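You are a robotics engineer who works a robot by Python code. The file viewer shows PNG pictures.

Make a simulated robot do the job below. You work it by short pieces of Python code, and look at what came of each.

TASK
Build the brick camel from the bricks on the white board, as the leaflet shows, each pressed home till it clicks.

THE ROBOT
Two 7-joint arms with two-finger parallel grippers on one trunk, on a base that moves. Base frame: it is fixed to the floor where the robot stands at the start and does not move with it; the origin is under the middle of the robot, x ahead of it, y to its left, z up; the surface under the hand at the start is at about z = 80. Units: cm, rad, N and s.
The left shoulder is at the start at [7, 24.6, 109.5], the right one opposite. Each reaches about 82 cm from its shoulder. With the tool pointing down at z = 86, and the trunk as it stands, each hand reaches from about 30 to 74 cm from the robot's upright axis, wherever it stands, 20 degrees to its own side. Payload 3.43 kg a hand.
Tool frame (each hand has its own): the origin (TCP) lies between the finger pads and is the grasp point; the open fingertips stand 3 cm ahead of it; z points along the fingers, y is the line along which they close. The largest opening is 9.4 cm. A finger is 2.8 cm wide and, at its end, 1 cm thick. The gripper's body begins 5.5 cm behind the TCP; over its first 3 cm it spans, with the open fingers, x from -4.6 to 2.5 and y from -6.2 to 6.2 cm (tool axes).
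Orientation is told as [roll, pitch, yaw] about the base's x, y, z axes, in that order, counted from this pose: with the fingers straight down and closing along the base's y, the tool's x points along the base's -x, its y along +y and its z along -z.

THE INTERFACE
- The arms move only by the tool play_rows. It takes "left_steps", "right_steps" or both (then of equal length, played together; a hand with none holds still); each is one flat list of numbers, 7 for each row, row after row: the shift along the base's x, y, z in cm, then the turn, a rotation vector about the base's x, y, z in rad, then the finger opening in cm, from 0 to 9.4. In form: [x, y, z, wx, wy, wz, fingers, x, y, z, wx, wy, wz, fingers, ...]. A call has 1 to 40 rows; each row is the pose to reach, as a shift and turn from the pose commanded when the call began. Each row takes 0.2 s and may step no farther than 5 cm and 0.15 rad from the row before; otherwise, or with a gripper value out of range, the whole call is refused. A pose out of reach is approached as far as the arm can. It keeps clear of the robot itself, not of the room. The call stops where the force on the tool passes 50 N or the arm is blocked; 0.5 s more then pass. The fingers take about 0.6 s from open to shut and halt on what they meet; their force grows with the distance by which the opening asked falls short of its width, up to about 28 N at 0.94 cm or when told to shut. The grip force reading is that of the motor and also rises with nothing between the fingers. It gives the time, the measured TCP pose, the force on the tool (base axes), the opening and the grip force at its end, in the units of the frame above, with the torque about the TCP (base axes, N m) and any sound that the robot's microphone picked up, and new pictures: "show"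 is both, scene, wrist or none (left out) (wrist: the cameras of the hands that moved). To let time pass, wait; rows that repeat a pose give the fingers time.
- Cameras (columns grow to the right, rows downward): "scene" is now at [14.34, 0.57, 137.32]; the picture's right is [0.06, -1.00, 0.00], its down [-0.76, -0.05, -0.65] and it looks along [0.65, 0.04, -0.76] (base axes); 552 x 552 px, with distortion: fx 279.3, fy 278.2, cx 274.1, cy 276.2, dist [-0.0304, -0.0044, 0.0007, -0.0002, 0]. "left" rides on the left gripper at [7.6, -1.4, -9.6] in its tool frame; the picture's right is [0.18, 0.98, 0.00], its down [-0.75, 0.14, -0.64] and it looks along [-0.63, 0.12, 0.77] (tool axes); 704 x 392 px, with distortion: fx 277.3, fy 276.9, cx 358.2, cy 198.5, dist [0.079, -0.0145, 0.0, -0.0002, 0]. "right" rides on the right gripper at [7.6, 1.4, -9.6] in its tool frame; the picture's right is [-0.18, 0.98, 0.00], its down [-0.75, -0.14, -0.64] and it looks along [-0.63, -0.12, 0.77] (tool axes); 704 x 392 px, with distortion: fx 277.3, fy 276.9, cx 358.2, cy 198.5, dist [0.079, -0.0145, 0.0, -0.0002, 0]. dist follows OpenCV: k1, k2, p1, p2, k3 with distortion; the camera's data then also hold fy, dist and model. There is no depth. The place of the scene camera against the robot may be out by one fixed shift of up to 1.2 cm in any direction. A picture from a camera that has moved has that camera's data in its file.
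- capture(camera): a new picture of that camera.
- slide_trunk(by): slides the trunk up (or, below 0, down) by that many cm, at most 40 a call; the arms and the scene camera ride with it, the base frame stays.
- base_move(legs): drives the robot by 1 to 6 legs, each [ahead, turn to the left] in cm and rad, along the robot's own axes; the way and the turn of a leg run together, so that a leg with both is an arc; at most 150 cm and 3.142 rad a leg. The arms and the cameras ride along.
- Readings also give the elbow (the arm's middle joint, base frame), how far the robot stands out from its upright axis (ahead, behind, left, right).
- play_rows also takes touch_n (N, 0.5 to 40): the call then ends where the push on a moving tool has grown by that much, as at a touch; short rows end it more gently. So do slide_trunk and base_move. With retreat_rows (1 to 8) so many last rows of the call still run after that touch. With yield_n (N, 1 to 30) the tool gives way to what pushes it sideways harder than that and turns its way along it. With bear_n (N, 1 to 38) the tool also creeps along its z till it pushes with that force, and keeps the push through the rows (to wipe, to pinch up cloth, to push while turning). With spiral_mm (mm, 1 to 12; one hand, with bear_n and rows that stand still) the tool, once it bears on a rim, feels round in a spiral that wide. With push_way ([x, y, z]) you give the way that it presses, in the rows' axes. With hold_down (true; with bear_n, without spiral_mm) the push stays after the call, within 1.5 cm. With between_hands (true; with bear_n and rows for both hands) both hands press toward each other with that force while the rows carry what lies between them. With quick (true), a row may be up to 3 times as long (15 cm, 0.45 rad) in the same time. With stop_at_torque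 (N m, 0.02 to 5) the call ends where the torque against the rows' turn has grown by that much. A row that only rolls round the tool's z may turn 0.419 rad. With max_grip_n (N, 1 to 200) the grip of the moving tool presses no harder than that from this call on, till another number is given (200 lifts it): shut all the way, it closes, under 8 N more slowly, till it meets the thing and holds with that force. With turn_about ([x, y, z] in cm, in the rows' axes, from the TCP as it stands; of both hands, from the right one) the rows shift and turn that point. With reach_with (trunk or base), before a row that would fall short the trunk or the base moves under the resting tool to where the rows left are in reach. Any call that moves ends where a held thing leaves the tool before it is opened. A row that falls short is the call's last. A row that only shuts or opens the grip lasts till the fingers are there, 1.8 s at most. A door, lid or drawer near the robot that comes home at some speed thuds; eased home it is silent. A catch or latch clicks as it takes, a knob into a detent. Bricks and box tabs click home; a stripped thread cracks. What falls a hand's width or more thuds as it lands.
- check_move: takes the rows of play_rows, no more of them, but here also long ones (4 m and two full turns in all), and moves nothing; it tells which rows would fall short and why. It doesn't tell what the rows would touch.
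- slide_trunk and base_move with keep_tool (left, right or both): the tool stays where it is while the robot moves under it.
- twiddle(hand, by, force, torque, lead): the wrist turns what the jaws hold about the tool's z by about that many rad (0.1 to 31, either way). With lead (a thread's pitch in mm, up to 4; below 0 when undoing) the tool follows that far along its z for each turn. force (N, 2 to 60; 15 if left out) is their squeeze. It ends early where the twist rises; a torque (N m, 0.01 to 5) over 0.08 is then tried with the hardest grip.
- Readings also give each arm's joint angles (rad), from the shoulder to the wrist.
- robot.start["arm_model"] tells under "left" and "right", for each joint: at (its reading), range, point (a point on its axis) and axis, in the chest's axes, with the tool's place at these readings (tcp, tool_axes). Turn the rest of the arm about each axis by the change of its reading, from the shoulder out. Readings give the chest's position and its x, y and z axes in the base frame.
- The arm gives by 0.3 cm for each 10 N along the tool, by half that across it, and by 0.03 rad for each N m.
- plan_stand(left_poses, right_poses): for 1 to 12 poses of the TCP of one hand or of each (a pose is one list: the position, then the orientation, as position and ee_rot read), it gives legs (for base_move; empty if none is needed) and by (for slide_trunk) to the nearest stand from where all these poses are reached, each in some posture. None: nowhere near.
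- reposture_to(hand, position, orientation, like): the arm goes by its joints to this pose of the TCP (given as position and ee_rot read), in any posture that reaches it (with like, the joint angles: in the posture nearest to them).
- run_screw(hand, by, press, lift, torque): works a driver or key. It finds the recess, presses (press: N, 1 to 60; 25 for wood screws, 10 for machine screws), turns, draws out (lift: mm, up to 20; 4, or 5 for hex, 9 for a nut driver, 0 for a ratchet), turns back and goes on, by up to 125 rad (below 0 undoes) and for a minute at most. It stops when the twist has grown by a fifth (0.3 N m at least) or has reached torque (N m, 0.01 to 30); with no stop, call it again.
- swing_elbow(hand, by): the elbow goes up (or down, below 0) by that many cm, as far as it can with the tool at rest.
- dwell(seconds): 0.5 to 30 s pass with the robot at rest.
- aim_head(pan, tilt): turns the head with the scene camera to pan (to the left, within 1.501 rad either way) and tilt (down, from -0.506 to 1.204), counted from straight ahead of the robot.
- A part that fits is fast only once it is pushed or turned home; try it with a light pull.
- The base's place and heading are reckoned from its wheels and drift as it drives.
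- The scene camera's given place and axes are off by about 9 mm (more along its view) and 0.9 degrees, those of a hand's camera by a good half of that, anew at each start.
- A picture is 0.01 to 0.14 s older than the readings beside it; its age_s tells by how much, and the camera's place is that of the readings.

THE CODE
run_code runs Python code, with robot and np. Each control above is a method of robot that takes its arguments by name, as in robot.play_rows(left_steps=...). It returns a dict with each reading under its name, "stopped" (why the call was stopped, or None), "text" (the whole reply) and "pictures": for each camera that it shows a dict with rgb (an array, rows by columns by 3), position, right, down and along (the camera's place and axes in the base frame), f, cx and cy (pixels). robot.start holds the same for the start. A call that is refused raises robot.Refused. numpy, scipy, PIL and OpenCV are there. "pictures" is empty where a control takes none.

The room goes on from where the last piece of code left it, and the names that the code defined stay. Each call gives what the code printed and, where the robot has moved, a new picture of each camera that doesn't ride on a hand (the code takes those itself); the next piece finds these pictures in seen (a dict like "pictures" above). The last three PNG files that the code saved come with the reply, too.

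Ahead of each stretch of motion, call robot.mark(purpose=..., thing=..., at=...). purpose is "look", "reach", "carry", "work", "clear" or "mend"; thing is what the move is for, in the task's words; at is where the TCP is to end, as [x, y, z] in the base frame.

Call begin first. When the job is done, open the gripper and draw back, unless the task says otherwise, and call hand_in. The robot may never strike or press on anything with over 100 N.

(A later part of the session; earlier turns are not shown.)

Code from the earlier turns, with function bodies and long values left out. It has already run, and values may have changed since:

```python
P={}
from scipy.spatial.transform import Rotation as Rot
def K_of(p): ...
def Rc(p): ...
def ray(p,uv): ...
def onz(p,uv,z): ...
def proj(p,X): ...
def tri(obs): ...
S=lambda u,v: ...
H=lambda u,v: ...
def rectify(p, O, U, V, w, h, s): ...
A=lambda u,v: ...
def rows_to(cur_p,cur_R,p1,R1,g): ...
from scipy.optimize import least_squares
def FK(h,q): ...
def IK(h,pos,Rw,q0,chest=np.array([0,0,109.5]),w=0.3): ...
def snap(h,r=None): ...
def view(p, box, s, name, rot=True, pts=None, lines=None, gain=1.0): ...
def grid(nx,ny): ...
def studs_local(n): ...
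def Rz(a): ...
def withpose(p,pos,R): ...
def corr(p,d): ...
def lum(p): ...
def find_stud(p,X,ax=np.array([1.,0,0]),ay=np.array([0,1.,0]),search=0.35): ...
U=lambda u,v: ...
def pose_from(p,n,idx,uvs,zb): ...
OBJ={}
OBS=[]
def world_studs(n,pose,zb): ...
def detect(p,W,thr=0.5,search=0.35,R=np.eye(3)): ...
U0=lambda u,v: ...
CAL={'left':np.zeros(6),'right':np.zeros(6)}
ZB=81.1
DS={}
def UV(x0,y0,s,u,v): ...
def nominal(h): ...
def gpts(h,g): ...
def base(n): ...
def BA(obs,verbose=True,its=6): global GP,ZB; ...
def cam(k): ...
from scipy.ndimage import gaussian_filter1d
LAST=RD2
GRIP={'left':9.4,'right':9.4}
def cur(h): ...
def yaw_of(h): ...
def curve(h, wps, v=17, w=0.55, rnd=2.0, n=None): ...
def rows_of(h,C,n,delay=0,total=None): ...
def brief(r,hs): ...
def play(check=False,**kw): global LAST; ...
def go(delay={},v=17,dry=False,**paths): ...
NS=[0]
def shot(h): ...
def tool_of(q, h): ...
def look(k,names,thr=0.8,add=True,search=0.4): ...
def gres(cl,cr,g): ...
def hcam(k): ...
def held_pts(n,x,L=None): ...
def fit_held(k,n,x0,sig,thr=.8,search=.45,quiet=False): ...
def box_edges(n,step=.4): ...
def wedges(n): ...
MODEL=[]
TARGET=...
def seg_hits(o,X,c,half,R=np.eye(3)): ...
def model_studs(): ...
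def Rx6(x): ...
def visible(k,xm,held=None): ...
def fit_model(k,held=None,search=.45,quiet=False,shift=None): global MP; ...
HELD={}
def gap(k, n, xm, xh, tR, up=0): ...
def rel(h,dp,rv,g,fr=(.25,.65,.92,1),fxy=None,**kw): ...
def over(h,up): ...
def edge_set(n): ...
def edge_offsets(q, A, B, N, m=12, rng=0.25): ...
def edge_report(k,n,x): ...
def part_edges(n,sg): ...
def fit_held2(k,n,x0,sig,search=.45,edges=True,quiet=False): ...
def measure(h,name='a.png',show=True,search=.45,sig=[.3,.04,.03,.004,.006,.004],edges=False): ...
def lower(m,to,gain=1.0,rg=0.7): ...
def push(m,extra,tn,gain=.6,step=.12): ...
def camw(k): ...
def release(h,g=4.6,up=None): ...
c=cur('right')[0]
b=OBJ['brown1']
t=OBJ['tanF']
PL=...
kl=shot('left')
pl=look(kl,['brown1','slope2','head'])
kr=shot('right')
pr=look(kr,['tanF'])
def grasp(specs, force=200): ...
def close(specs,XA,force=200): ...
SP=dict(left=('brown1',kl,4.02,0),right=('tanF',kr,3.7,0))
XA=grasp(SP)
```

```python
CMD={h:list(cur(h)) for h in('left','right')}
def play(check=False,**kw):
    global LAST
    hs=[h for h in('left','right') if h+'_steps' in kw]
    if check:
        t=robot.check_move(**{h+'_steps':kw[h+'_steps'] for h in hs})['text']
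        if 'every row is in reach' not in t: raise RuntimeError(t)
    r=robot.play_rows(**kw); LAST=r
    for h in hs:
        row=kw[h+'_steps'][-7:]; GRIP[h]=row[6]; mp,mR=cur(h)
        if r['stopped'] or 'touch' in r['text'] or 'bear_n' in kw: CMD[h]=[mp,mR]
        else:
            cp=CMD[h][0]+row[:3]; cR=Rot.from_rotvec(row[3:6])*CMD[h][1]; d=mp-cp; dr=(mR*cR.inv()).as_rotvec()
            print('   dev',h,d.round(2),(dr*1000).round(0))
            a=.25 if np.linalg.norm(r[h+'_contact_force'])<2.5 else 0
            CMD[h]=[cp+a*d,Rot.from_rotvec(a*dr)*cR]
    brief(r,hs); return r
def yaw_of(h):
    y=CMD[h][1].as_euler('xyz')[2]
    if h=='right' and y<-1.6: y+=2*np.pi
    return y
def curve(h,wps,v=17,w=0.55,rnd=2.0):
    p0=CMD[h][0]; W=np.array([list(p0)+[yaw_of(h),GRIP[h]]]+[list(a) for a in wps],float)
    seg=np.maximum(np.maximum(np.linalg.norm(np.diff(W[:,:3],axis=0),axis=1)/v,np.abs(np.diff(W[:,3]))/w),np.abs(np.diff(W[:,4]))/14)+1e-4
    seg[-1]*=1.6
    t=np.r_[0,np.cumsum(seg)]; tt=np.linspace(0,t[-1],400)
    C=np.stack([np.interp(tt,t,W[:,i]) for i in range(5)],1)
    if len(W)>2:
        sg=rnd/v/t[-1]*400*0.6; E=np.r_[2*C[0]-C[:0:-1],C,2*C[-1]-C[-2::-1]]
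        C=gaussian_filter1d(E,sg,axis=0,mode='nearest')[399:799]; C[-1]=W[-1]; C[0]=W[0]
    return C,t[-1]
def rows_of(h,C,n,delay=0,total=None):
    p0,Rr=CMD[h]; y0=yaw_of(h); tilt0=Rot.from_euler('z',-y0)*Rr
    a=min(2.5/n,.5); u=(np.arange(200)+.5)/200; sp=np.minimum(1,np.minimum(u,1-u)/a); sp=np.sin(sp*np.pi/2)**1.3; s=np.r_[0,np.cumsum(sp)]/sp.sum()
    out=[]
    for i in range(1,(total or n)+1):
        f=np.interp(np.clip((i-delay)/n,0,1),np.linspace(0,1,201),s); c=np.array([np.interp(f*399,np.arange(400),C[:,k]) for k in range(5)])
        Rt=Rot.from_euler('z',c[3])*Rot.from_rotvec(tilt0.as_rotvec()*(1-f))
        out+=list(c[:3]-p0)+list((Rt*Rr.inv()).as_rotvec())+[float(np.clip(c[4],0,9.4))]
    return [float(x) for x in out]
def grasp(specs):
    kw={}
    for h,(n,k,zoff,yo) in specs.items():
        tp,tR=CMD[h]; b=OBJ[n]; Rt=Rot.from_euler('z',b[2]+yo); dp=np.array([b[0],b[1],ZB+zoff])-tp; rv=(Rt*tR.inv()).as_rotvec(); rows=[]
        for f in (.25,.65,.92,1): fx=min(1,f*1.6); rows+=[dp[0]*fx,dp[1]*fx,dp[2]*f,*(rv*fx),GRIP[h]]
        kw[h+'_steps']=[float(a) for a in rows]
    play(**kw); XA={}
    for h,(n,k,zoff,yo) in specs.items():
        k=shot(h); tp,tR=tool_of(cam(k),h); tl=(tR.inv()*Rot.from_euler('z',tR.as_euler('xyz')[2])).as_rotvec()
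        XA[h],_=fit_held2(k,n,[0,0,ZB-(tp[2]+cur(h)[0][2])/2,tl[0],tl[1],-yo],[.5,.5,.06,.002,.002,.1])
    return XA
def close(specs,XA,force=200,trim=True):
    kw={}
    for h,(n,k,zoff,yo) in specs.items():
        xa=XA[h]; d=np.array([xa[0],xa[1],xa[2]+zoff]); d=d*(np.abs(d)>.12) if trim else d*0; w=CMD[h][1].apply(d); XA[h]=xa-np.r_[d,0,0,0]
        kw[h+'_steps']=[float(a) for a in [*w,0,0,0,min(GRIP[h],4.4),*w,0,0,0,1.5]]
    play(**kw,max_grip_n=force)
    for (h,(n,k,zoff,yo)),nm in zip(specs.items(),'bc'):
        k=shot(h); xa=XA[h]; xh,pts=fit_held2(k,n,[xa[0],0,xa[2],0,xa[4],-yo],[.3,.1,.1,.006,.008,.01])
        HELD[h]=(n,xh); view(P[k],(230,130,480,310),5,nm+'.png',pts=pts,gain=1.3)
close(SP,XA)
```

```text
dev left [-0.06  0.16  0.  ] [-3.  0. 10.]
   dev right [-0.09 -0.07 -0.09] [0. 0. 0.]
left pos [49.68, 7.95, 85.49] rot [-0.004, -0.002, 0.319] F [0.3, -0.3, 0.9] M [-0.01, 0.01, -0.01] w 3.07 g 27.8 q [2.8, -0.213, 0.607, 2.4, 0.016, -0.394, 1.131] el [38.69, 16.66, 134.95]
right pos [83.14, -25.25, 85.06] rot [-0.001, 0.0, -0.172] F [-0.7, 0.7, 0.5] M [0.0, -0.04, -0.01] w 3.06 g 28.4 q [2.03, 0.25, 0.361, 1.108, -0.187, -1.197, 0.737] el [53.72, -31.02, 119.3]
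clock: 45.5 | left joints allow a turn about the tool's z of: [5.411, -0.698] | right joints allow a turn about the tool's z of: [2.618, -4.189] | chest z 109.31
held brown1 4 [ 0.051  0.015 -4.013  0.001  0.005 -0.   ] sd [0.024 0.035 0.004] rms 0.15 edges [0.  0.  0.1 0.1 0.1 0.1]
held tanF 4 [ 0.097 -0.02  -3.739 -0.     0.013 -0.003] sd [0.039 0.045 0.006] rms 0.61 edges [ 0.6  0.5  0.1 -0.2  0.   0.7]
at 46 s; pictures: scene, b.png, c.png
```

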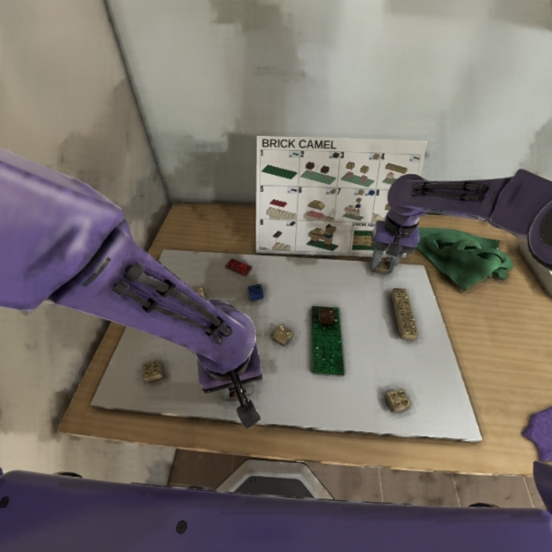

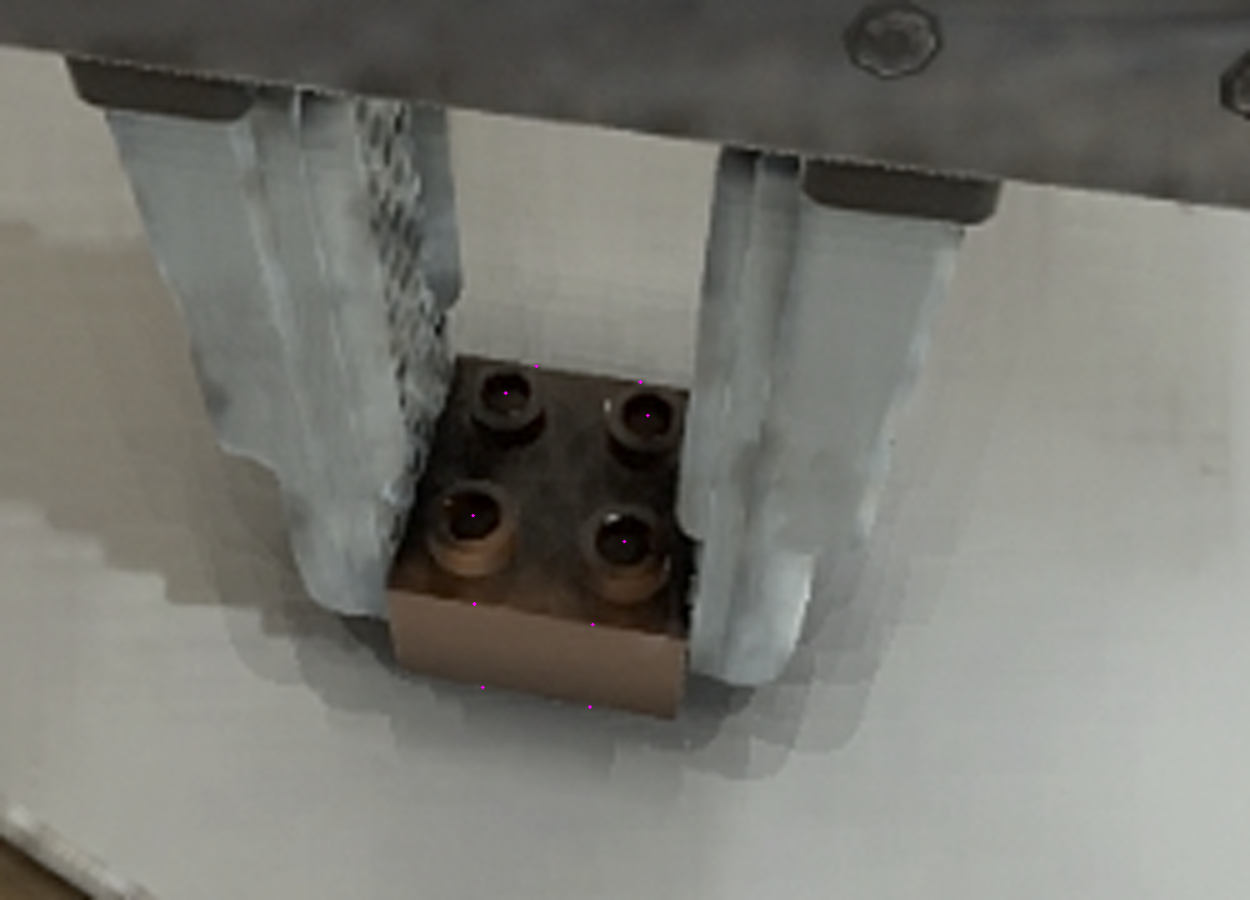

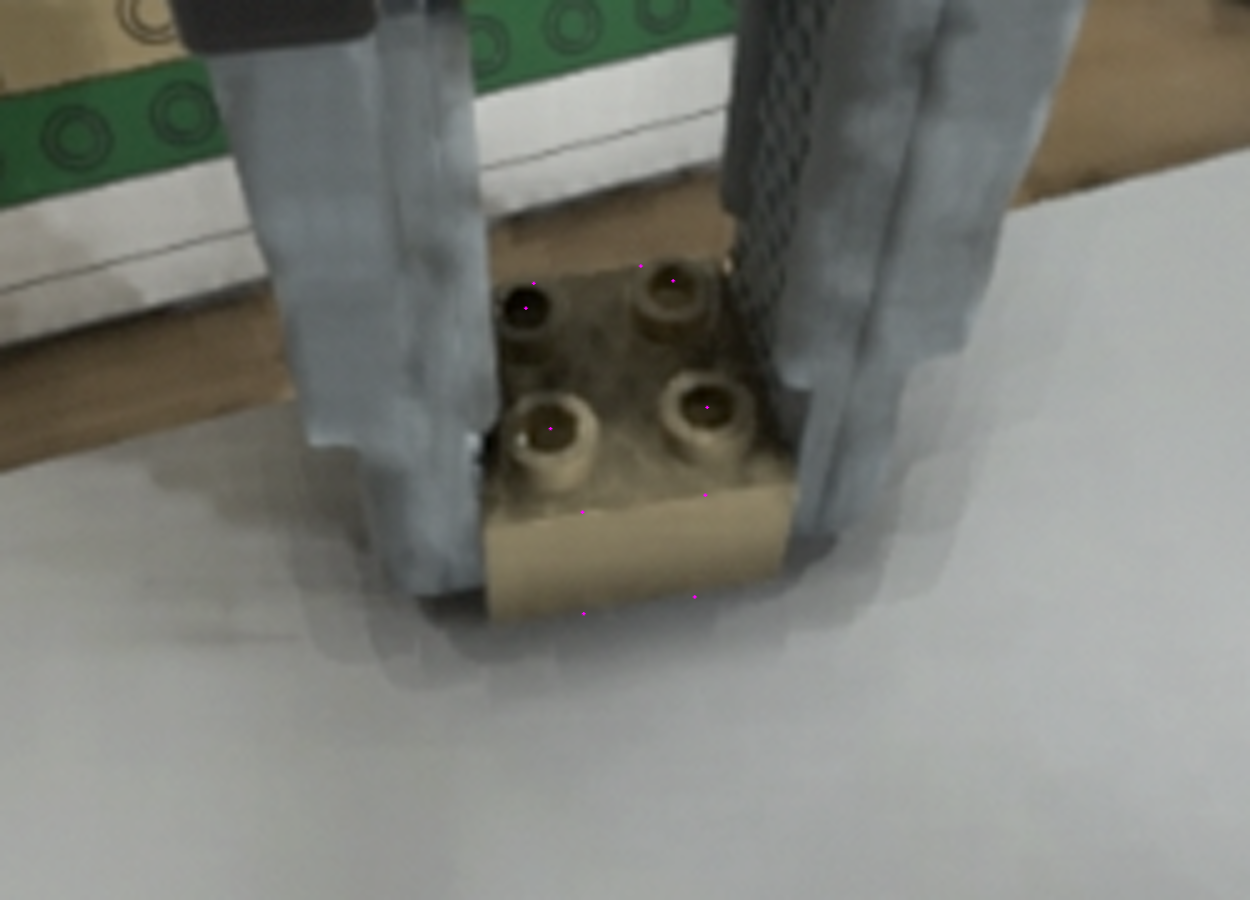

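```python
def chan(p,wts):
    key='_c'+str(wts)
    if key not in p:
        from scipy.ndimage import spline_filter
        L=p['rgb'].astype(float)@np.array(wts); p[key]=(L,spline_filter(L,3))
    q=dict(p); q['_l'],q['_s']=p[key]; return q
WT=lambda n:(.1,.2,.7) if base(n) in('tanF','tanL','tanR','long','head','slope1','slope2','blue') else (.5,.3,.2) if base(n) in('red','brown1','brown2','ear') else (.25,.55,.2)
_hcam=hcam
def fit_held2(k,n,x0,sig,search=.45,edges=True,quiet=False):
    q=chan(hcam(k),WT(n)); x=np.array(x0,float); ed,b=part_edges(n,1 if np.cos(x[5])>0 else -1); T=lambda p,x:Rx6(x).apply(p)+x[:3]
    for it in range(3):
        D=detect(q,held_pts(n,x),thr=.7,search=search if it==0 else .12); idx=[d[0] for d in D]; uv=np.array([d[1] for d in D])
        if len(D)<2: raise RuntimeError('held part not seen')
        su=np.array([.17+1.2*(1-d[2]) for d in D])[:,None]; E=[]
        for xx,z in (ed if edges and it>0 else []):
            o,nn=edge_offsets(q,T([xx,-b,z],x),T([xx,b,z],x),2.5)
            for (off,gm),yy in zip(o,(-b*6/11,b*6/11)):
                if gm>6 and abs(off)<2: E.append(([xx,yy,z],proj(q,T([xx,yy,z],x))[0]+off*nn,nn,.2*np.sqrt(1+(15/gm)**2)))
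        def f(x):
            e=[(proj(q,T(p,x))[0]-u)@nn/s for p,u,nn,s in E]
            return np.r_[((proj(q,held_pts(n,x)[idx])-uv)/su).ravel(),e,(x-x0)/np.array(sig)]
        s=least_squares(f,x,loss='soft_l1',f_scale=1.5); x=s.x
    m=2*len(idx); sd=np.sqrt(np.diag(np.linalg.inv(s.jac.T@s.jac)))
    if not quiet: print('held',n,len(idx),x,'sd',sd[[0,2,4]],'rms',np.sqrt(np.mean((s.fun[:m].reshape(-1,2)*su)**2)).round(2),'edges',(s.fun[m:m+len(E)]*[e[3] for e in E]).round(1))
    return x,list(uv)+[e[1] for e in E]
xh,pts=fit_held2(f'r{NS[0]}','tanF',[0.05,0,-3.72,0,0,0],[.3,.1,.1,.006,.008,.01]); HELD['right']=('tanF',xh)
def carry_path(h,zfly,up=1.15,via=[]):
    c=CMD[h][0]; t=over(h,up); y=yaw_of(h)
    return [[c[0],c[1],min(zfly,c[2]+3.2),y,1.5]]+via+[[t[0],t[1],max(zfly,t[2]+1.8),t[3],1.5],t]
robot.mark(purpose='carry',thing='second dark brown 2x2 brick',at=over('left',0)[:3])
c=CMD['right'][0]
go(left=carry_path('left',89),right=[[c[0]-.3,c[1],88.5,yaw_of('right'),1.5],[77,-23,91,-.1,1.5]])
def measure(h,name='a.png',show=True,search=.45,sig=[.3,.04,.06,.004,.008,.004],edges=True):
    k=shot(h); n,x0=HELD[h]
    xh,p1=fit_held2(k,n,x0,sig,search=.3,edges=edges)
    xm,p2,tR=fit_model(k,(n,xh),search=search)
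    dp,rv,e=gap(k,n,xm,xh,tR); print('to seat: part',e,'turn',rv)
    if show: view(P[k],(190,110,520,392),4,name,pts=p1+p2,gain=1.3)
    return dict(k=k,xh=xh,xm=xm,tR=tR,dp=dp,rv=rv,e=e,n=n,h=h)
m=measure('left')
```

```text
held tanF 4 [ 0.045 -0.009 -3.697  0.001  0.021 -0.005] sd [0.054 0.056 0.008] rms 0.28 edges [ 1.2  1.2 -0.  -0.2 -0.1  0.7]
   dev left [-0.06  0.11  0.02] [0. 4. 5.]
   dev right [ 0.04 -0.02 -0.2 ] [-6.  4.  3.]
left pos [58.63, -9.54, 87.22] rot [0.0, 0.004, -0.006] F [0.0, 0.7, 0.4] M [0.01, 0.0, -0.04] w 3.07 g 27.7 q [2.314, -0.257, 0.869, 1.658, -0.375, -0.993, 1.508] el [48.71, 15.18, 126.66]
right pos [77.04, -23.02, 90.8] rot [-0.006, 0.003, -0.097] F [-0.2, 0.3, -0.6] M [0.01, 0.0, 0.01] w 3.06 g 28.1 q [2.332, 0.29, 0.333, 1.497, -0.232, -1.138, 0.773] el [49.63, -31.75, 126.95]
clock: 47.9 | left joints allow a turn about the tool's z of: [5.236, -0.175] | right joints allow a turn about the tool's z of: [2.793, -4.363] | chest z 109.38
held brown1 4 [ 0.036  0.008 -3.984  0.     0.005  0.001] sd [0.022 0.042 0.005] rms 0.17 edges [ 0.1  0.   0.1  0.1 -1.1  0.5]
model 12 of 12 [ 3.463 -0.072 -5.94   0.001 -0.004 -0.003] rms 0.3 world [62.216 -9.673 81.456] -0.01
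to seat: part [ 0.218 -0.073 -1.329] turn [ 0.001 -0.008 -0.004]
at 48 s; pictures: scene, a.png
```

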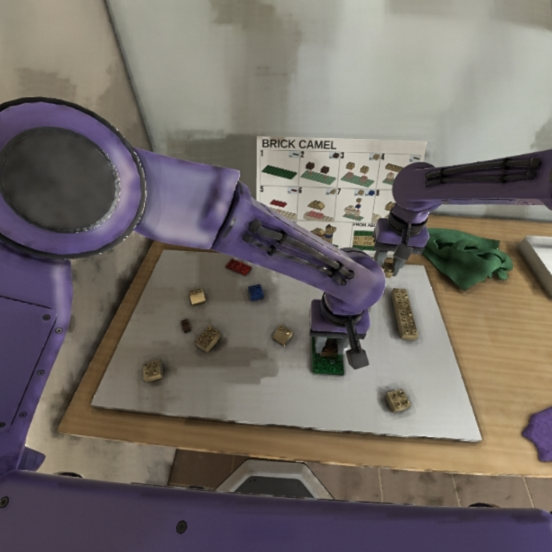

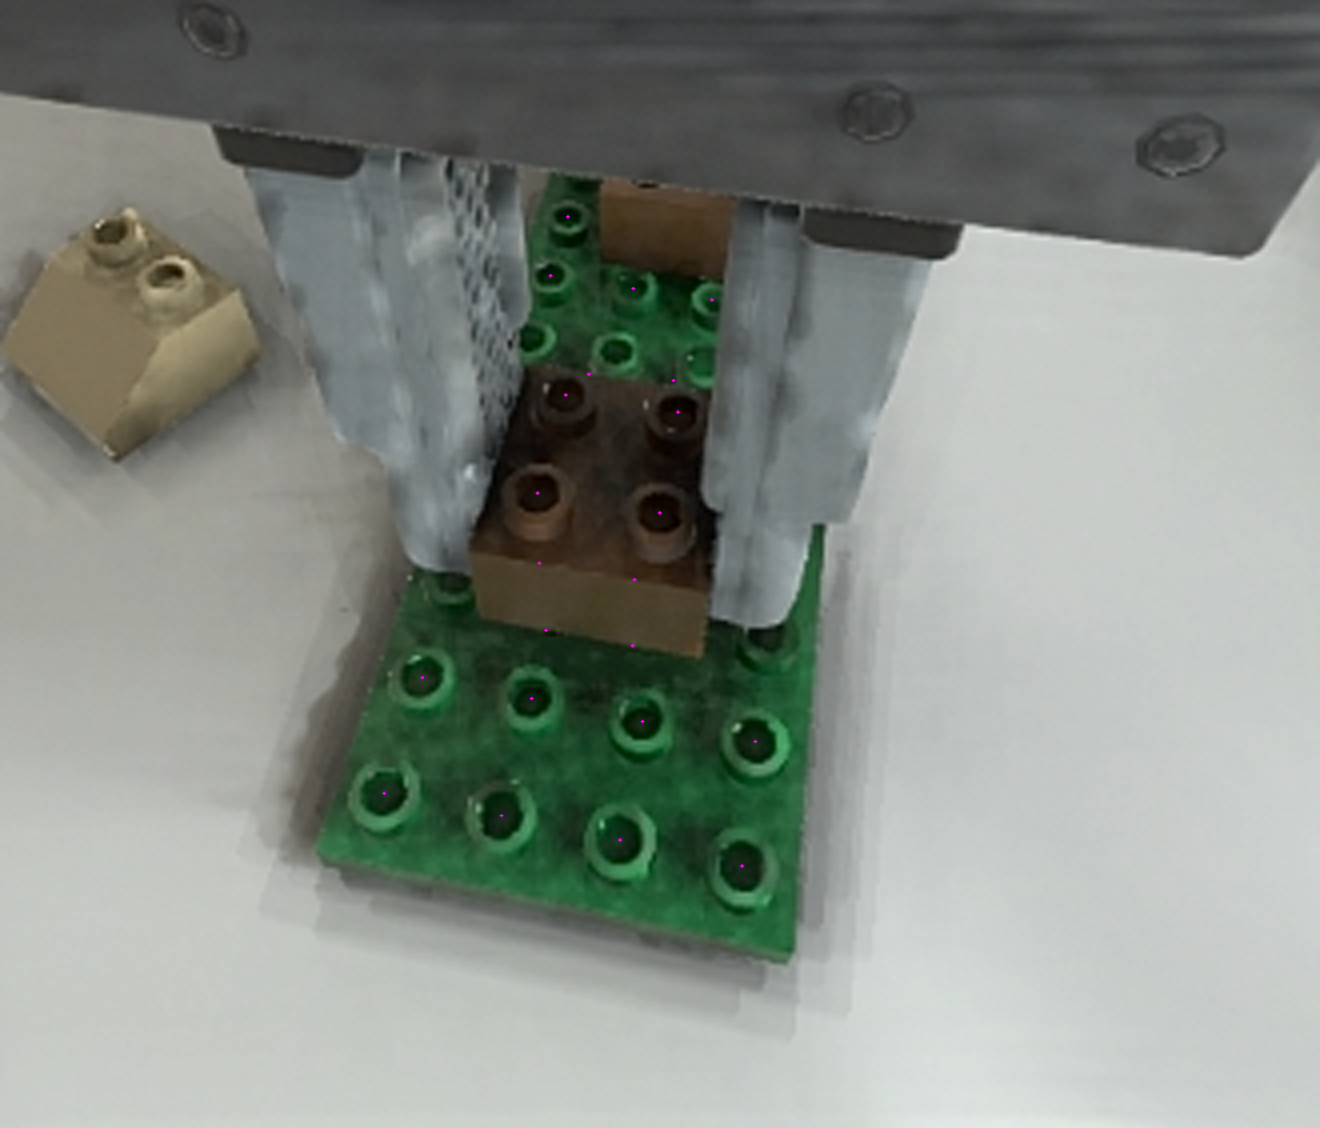

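```python
def lower(m,to,dg=0.5,rg=0.6):
    h=m['h']; rv=m['rv']*rg
    tp=tool_of(cam(m['k']),h)[0]; dev=(tp+cur(h)[0])/2-CMD[h][0]
    dp=m['e']-np.cross(rv,m['tR'].apply(m['xh'][:3]))+dg*dev; dp[2]+=to
    return rel(h,dp,rv,1.5,fr=(.3,.7,1),fxy=(.6,1,1))
lower(m,.58); m=measure('left')
```

```text
dev left [-0.16  0.06  0.06] [-1. -1. -4.]
left pos [58.73, -9.61, 86.57] rot [0.0, -0.005, -0.016] F [0.3, -0.2, -0.1] M [0.02, 0.03, -0.02] w 3.07 g 27.9 q [2.302, -0.271, 0.855, 1.651, -0.393, -0.972, 1.499] el [48.82, 14.93, 126.32]
clock: 48.9 | left joints allow a turn about the tool's z of: [5.236, 0.0] | chest z 109.38
held brown1 4 [ 0.045  0.008 -3.992  0.001  0.002 -0.   ] sd [0.021 0.034 0.004] rms 0.11 edges [-0.   0.   0.1  0.1 -0.1  0. ]
model 14 of 14 [ 3.207 -0.028 -5.158  0.002  0.005  0.005] rms 0.16 world [62.07  -9.579 81.383] -0.009
to seat: part [-0.034 -0.051 -0.509] turn [0.001 0.003 0.005]
at 49 s; pictures: scene, a.png
```

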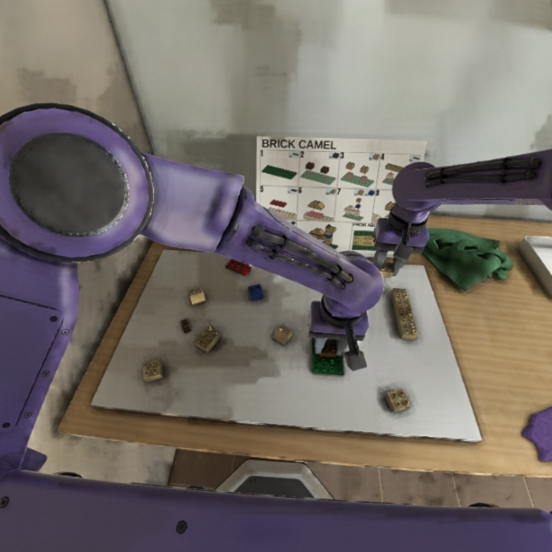

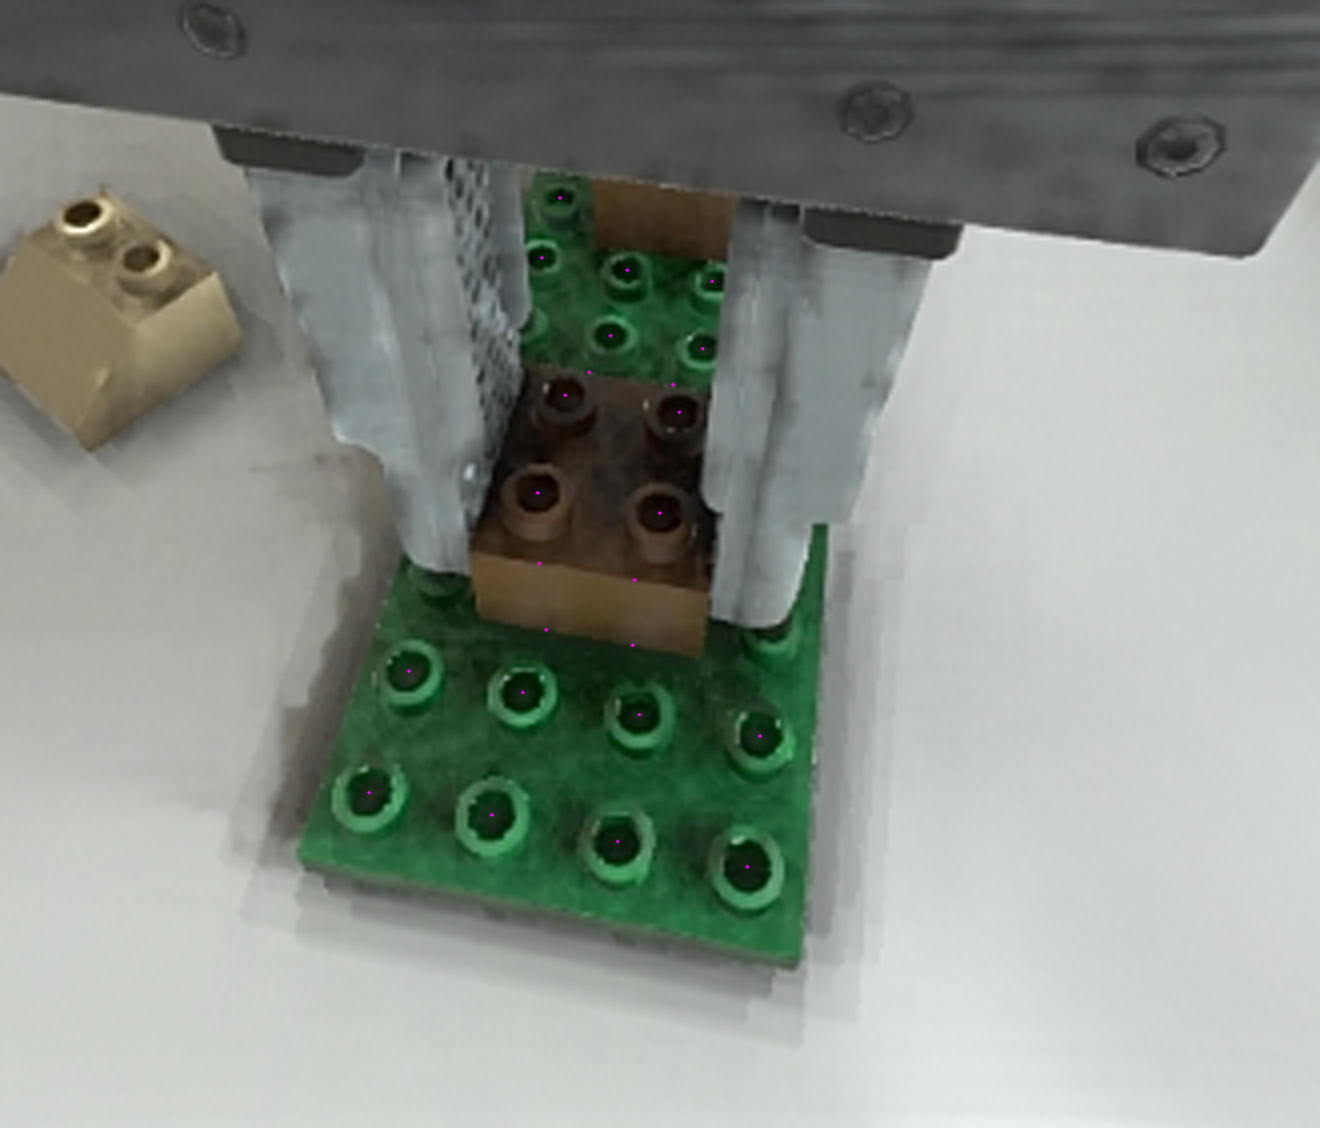

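```python
def press(m,F=20,gain=.8):
    h=m['h']; e=m['e']; D=-e[2]+F*.045; n=int(np.ceil(D/.22)); rows=[]
    robot.mark(purpose='work',thing=NAME[m['n']],at=[float(a) for a in over(h,0)[:3]])
    for i in range(1,n+1): rows+=[e[0]*gain,e[1]*gain,-D*(i-.5*(i==1))/n,0,0,0,1.5]
    rows+=rows[-7:]
    return play(**{h+'_steps':[float(a) for a in rows]})
NAME=dict(brown1='second dark brown 2x2 brick',brown2='dark brown 2x2 brick',tanF='tan 2x2 brick for the rear leg',tanR='tan 2x2 brick for the front leg',long='tan 2x8 brick',red='red 2x4 plate',slope1='front tan slope',slope2='rear tan slope',blue='blue 2x2 brick',tanL='tan 2x2 brick for the neck',head='tan 2x3 brick',ear='dark brown 1x2 plate')
r=press(m); m=measure('left',sig=[.3,.04,.2,.004,.01,.004])
```

```text
dev left [-0.08 -0.02  0.91] [0. 1. 2.]
left pos [58.74, -9.71, 86.03] rot [0.001, -0.003, -0.011] F [0.1, 3.2, 22.8] M [0.01, 0.1, -0.07] w 3.07 g 27.8 q [2.25, -0.251, 0.878, 1.635, -0.456, -1.004, 1.552] el [49.9, 15.43, 125.31]
clock: 50.6 | left joints allow a turn about the tool's z of: [5.236, -0.175] | heard: click | chest z 109.5
held brown1 4 [ 0.042  0.008 -3.959  0.002 -0.003 -0.001] sd [0.03  0.05  0.006] rms 0.12 edges [-0.1  0.1  0.1  0.1  0.3 -0.7]
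model 13 of 13 [ 3.282  0.027 -4.731  0.     0.004  0.002] rms 0.14 world [62.067 -9.829 81.361] -0.009
to seat: part [ 0.043  0.014 -0.12 ] turn [-0.001  0.006  0.003]
at 51 s; pictures: scene, a.png
```

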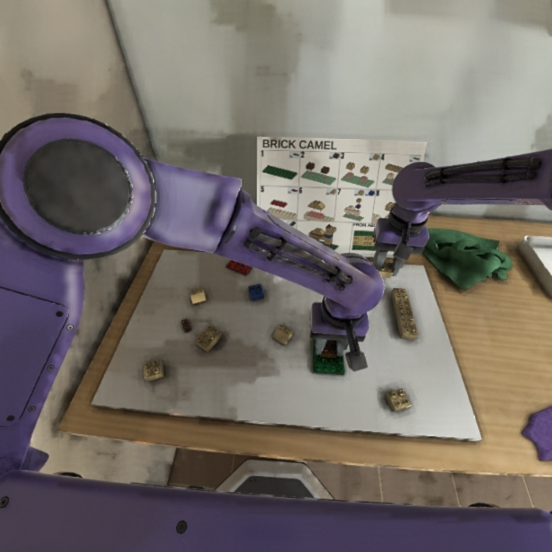

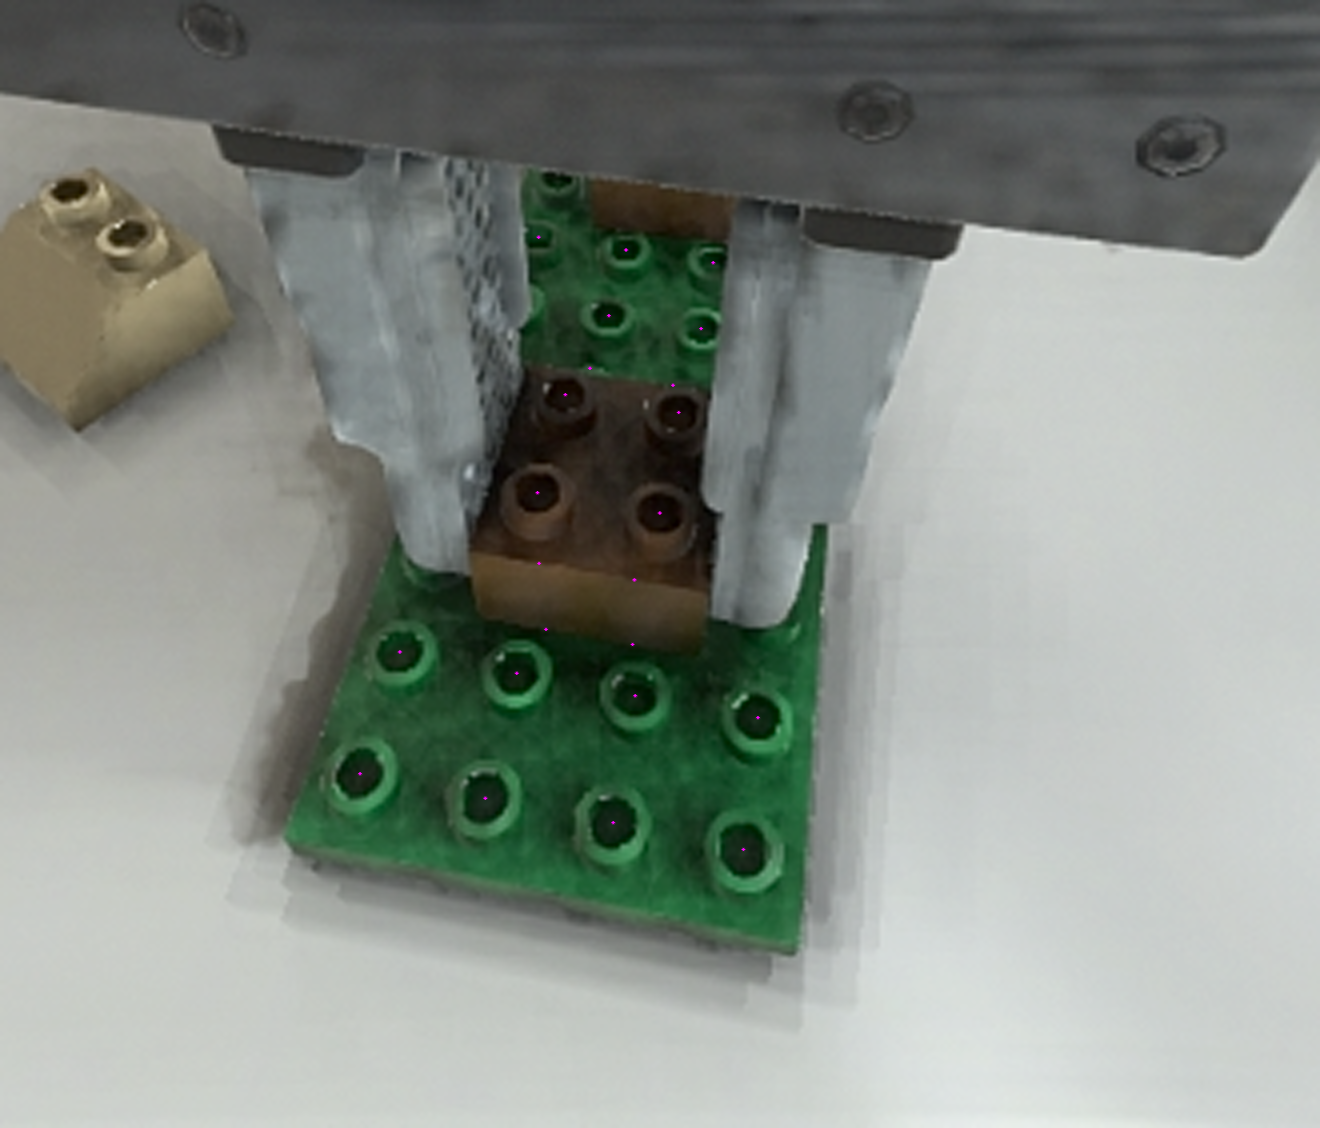

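```python
robot.mark(purpose='clear',thing=NAME['brown1'],at=[58.7,-9.7,90])
def release(h,g=4.6,up=None):
    u=(cur(h)[0][2]-CMD[h][0][2])*.92 if up is None else up
    r=play(**{h+'_steps':[0,0,float(u*.6),0,0,0,1.5, 0,0,float(u),0,0,0,1.5, 0,0,float(u),0,0,0,g]})
    n,xh=HELD[h]; k=shot(h)
    x,p1=fit_held2(k,n,xh,[.3,.3,.3,.006,.01,.02]); xm,p2,tR=fit_model(k,(n,x)); print('seat check',gap(k,n,xm,x,tR)[2])
    t=TARGET[n]; MODEL.append((n,)+tuple(t)); del HELD[h]; return k
k=release('left')
print('table left edge',onz(cam('left2'),[U(585,297),U(332,783)],80),'wall shadow edge',onz(cam('left2'),[U(565,297),U(290,783)],80))
print('floor line',onz(P['scene'],[(199,365),(168,478)],0),'corner',onz(cam('right2'),[U(105,255)],80))
view(P[k],(190,110,520,392),4,'a.png',gain=1.3)
```

```text
dev left [-0.07  0.05 -0.04] [0. 2. 2.]
left pos [58.75, -9.64, 85.92] rot [0.001, -0.002, -0.011] F [-1.3, -0.4, 0.0] M [0.03, 0.01, -0.01] w 4.53 g 0.0 q [2.255, -0.253, 0.876, 1.644, -0.457, -0.993, 1.552] el [49.73, 15.54, 125.19]
clock: 51.5 | left joints allow a turn about the tool's z of: [5.236, -0.175] | chest z 109.37
held brown1 4 [ 0.088  0.047 -3.806  0.001 -0.007  0.   ] sd [0.029 0.045 0.006] rms 0.11 edges [ 0.1  0.1 -0.2 -0.1 -0.2 -0.6]
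model 14 of 14 [ 3.286  0.051 -4.501 -0.001  0.001  0.001] rms 0.14 world [62.075 -9.669 81.508] -0.01
seat check [-0.     0.002 -0.051]
table left edge [[100.348  39.359  80.   ]
 [ 61.631  40.306  80.   ]] wall shadow edge [[99.962 41.251 80.   ]
 [61.309 42.381 80.   ]]
floor line [[68.928 42.308  0.   ]
 [20.764 43.992  0.   ]] corner [[111.173  39.06   80.   ]]
at 52 s; pictures: scene, a.png
```

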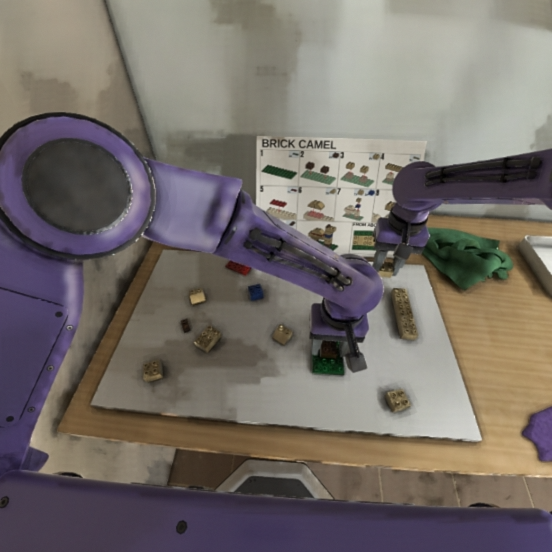

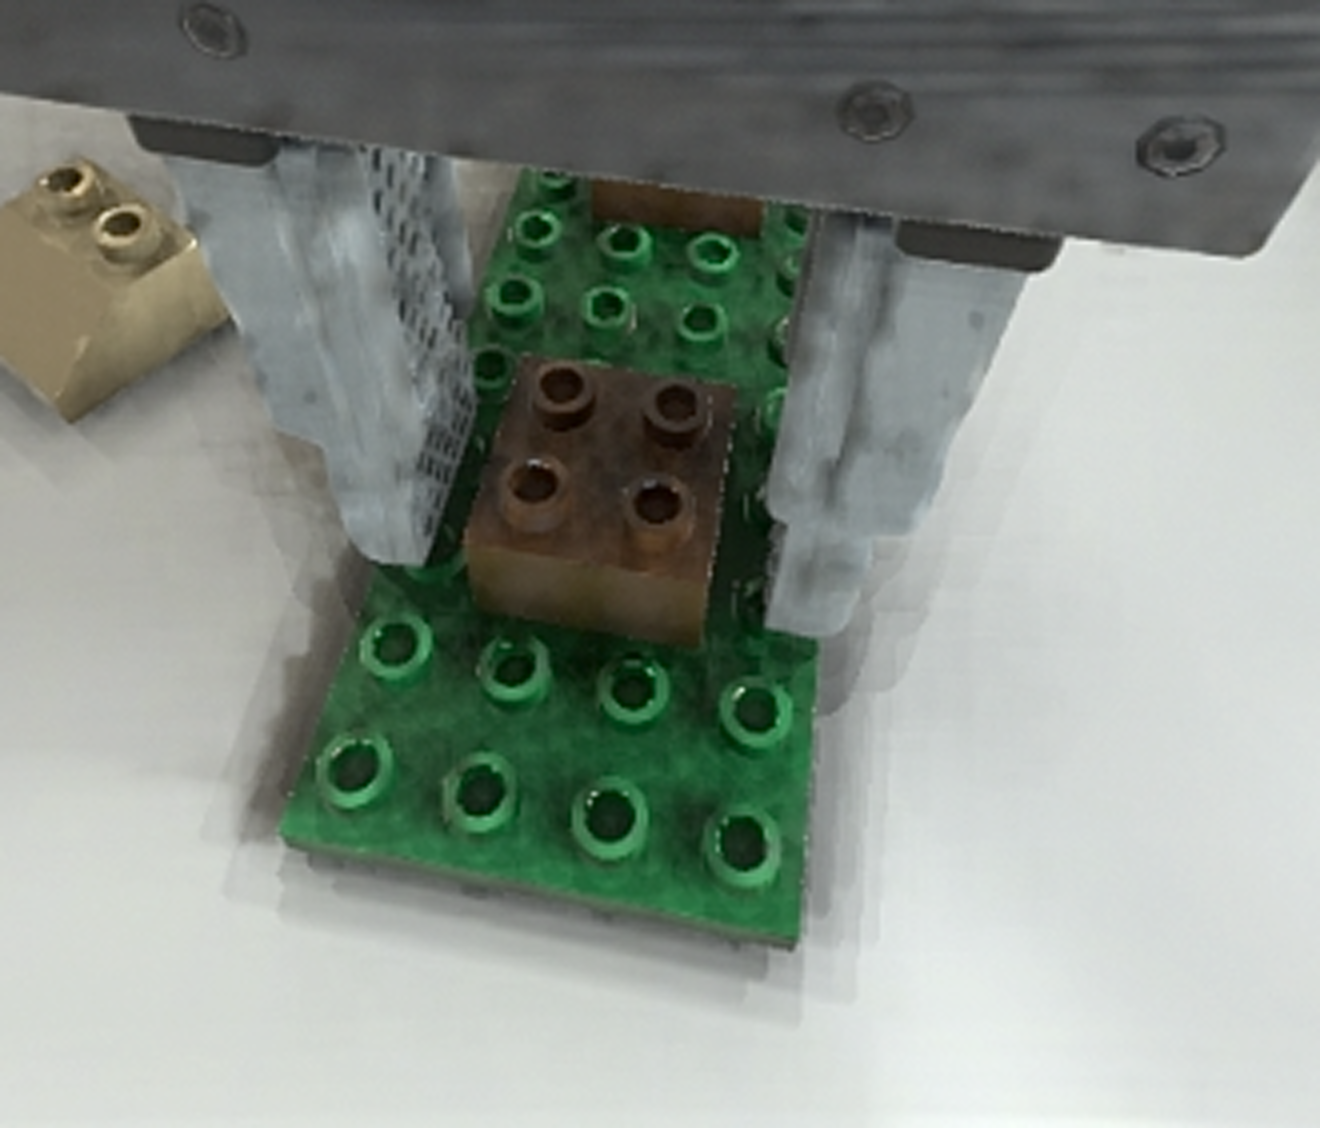

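```python
def release(h,g=4.6,up=None):
    u=(cur(h)[0][2]-CMD[h][0][2])+.08 if up is None else up
    robot.mark(purpose='clear',thing=NAME[HELD[h][0]],at=[float(a) for a in cur(h)[0]+[0,0,4]])
    r=play(**{h+'_steps':[0,0,float(u*.6),0,0,0,1.5, 0,0,float(u),0,0,0,1.5, 0,0,float(u),0,0,0,g]})
    n,xh=HELD[h]; k=shot(h); t=TARGET[n]
    try:
        x,p1=fit_held2(k,n,xh,[.3,.3,.3,.006,.01,.02]); xm,p2,tR=fit_model(k,(n,x)); print('seat check',gap(k,n,xm,x,tR)[2])
    except RuntimeError as e: print(e)
    MODEL.append((n,)+tuple(t)); del HELD[h]; return k
c=CMD['left'][0]; t=over('right',1.15)
robot.mark(purpose='carry',thing=NAME['tanF'],at=[float(a) for a in over('right',0)[:3]])
go(left=[[c[0],c[1],89.6,-.01,4.6],[53.5,17,90.5,.3,5]],right=[[t[0],t[1],91,t[3],1.5],t],delay={'right':4})
m=measure('right')
```

```text
dev left [-0.11  0.    0.07] [ 3.  3. -0.]
   dev right [-0.09  0.18 -0.16] [ 5. -3.  1.]
left pos [53.39, 17.0, 90.57] rot [0.004, 0.002, 0.3] F [-0.5, -0.1, 0.3] M [0.0, 0.02, 0.01] w 5.01 g 0.1 q [2.772, 0.422, 0.424, 2.433, -0.649, -0.831, 1.534] el [39.35, 35.37, 133.63]
right pos [66.74, -9.53, 88.65] rot [0.005, -0.003, -0.009] F [-0.1, 0.1, 0.0] M [0.02, 0.01, -0.02] w 3.06 g 28.1 q [2.463, 0.068, 0.473, 1.855, -0.279, -0.869, 0.969] el [47.85, -24.97, 130.42]
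clock: 55.3 | left joints allow a turn about the tool's z of: [5.236, -2.269] | right joints allow a turn about the tool's z of: [1.571, -4.712] | chest z 109.56
held tanF 4 [ 0.065  0.003 -3.68   0.002  0.011 -0.005] sd [0.024 0.032 0.004] rms 1.06 edges [-0.1 -0.   0.1  0.1  0.1  0. ]
model 17 of 30 [-4.854 -0.276 -7.339 -0.003  0.005 -0.003] rms 0.14 world [61.891 -9.697 81.4  ] -0.01
to seat: part [-0.103 -0.277 -1.125] turn [-0.005 -0.006  0.002]
at 55 s; pictures: scene, a.png
```

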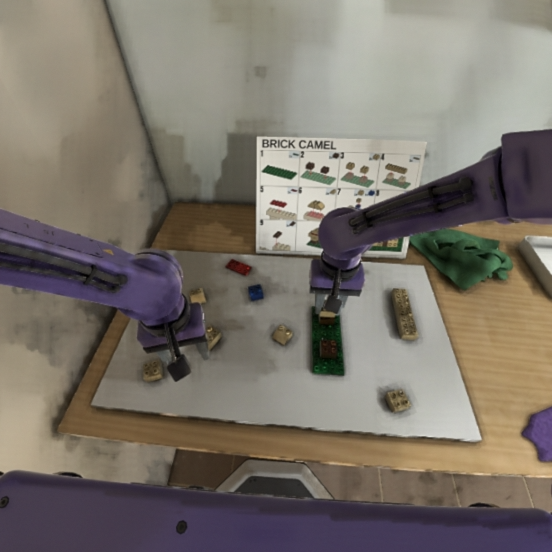

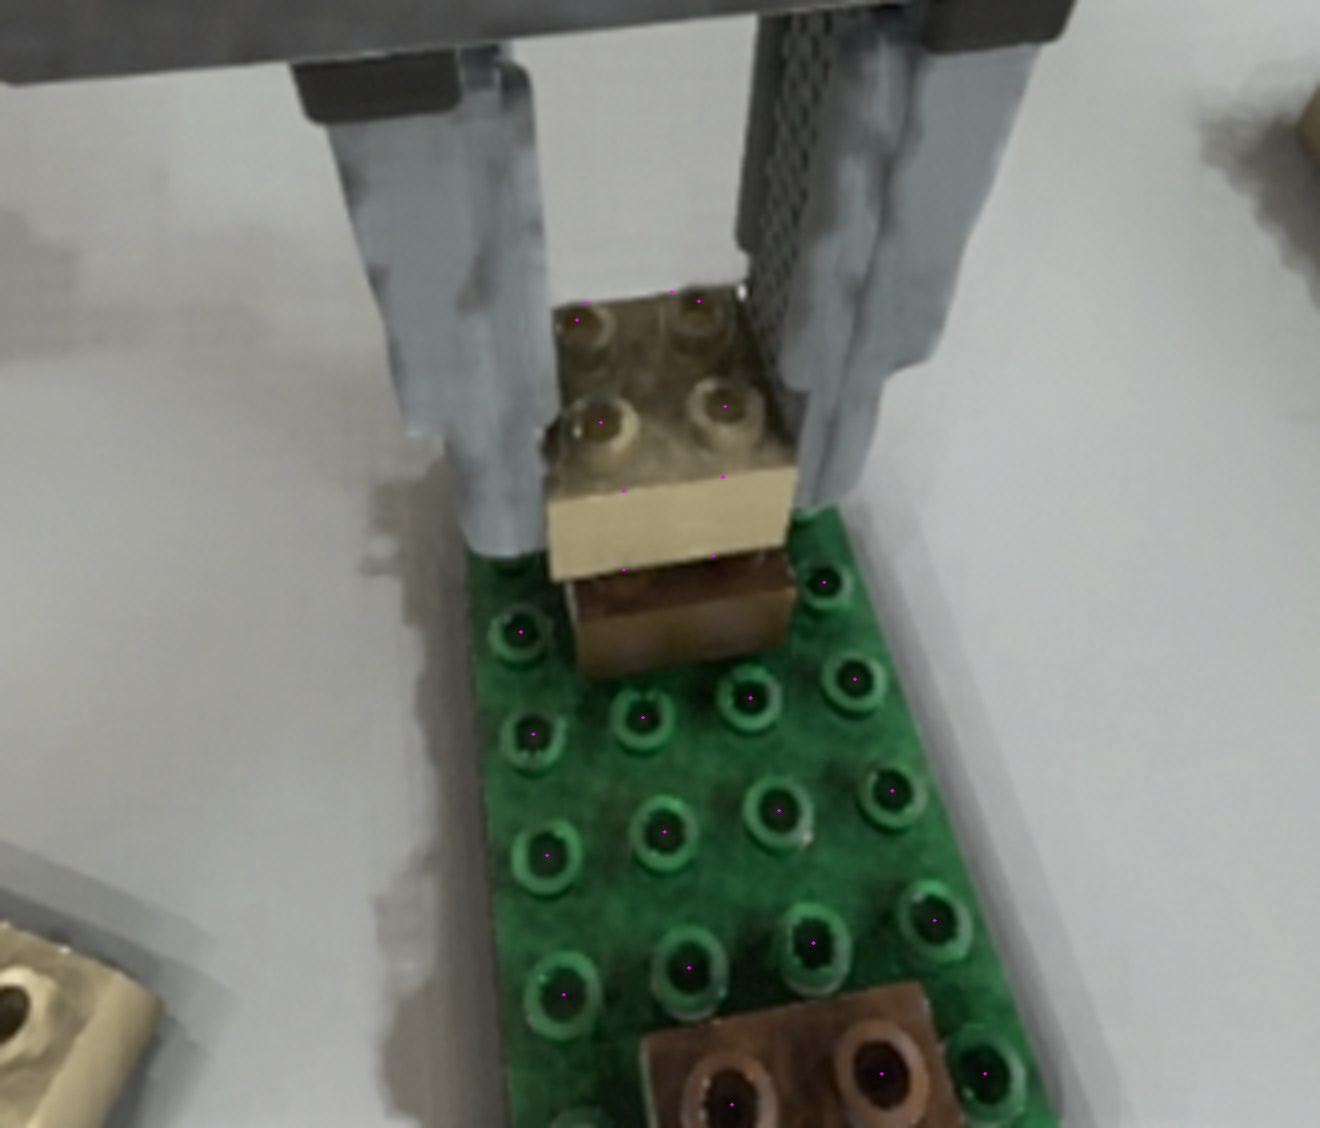

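```python
print(LAST['stands out'],LAST['robot x, y, heading'])
robot.mark(purpose='reach',thing=NAME['tanR'],at=[52.2,25.2,85.1])
r=robot.swing_elbow(hand='left',by=5); LAST=r; brief(r,['left','right']); print(r['stands out'])
```

```text
[52.6, 27.2, 42.6, 31.6] [20.19, 0.42, 0.005]
left pos [53.35, 16.98, 90.57] rot [0.006, 0.002, 0.3] F [0.7, 0.5, -0.4] M [-0.03, -0.02, 0.03] w 5.01 g 0.1 q [2.909, 0.077, 0.314, 2.435, -0.133, -0.613, 0.998] el [36.54, 25.59, 137.13]
right pos [66.73, -9.56, 88.65] rot [0.005, -0.003, -0.009] F [0.2, 0.0, 0.4] M [0.01, -0.03, 0.0] w 3.06 g 27.8 q [2.463, 0.068, 0.473, 1.855, -0.279, -0.869, 0.969] el [47.85, -24.97, 130.42]
clock: 56.5 | chest z 109.54
[52.6, 27.2, 32.2, 31.7]
at 57 s; pictures: scene
```

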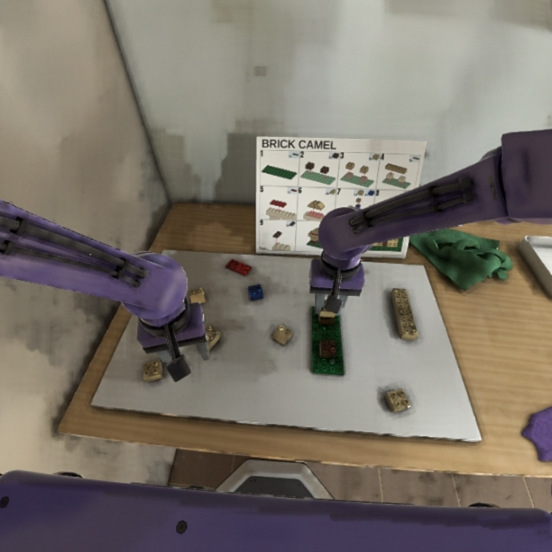

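```python
HELD['right']=('tanF',m['xh'])
lower(m,.58); m=measure('right')
```

```text
dev right [-0.09  0.14  0.  ] [-2.  2.  0.]
right pos [66.56, -9.72, 88.19] rot [-0.004, -0.002, -0.008] F [0.2, 0.8, -0.1] M [0.02, 0.03, 0.02] w 3.06 g 27.6 q [2.461, 0.058, 0.466, 1.866, -0.288, -0.852, 0.972] el [47.7, -24.57, 130.13]
clock: 57.5 | right joints allow a turn about the tool's z of: [1.571, -4.712] | chest z 109.54
held tanF 4 [ 0.067  0.008 -3.676  0.003  0.009 -0.005] sd [0.023 0.032 0.004] rms 1.07 edges [-0.1  0.   0.1  0.   0.1  0.1]
model 17 of 30 [-4.543 -0.037 -6.8    0.005  0.002 -0.001] rms 0.18 world [61.884 -9.618 81.411] -0.01
to seat: part [ 0.196 -0.069 -0.573] turn [ 0.003 -0.007  0.004]
at 57 s; pictures: scene, a.png
```

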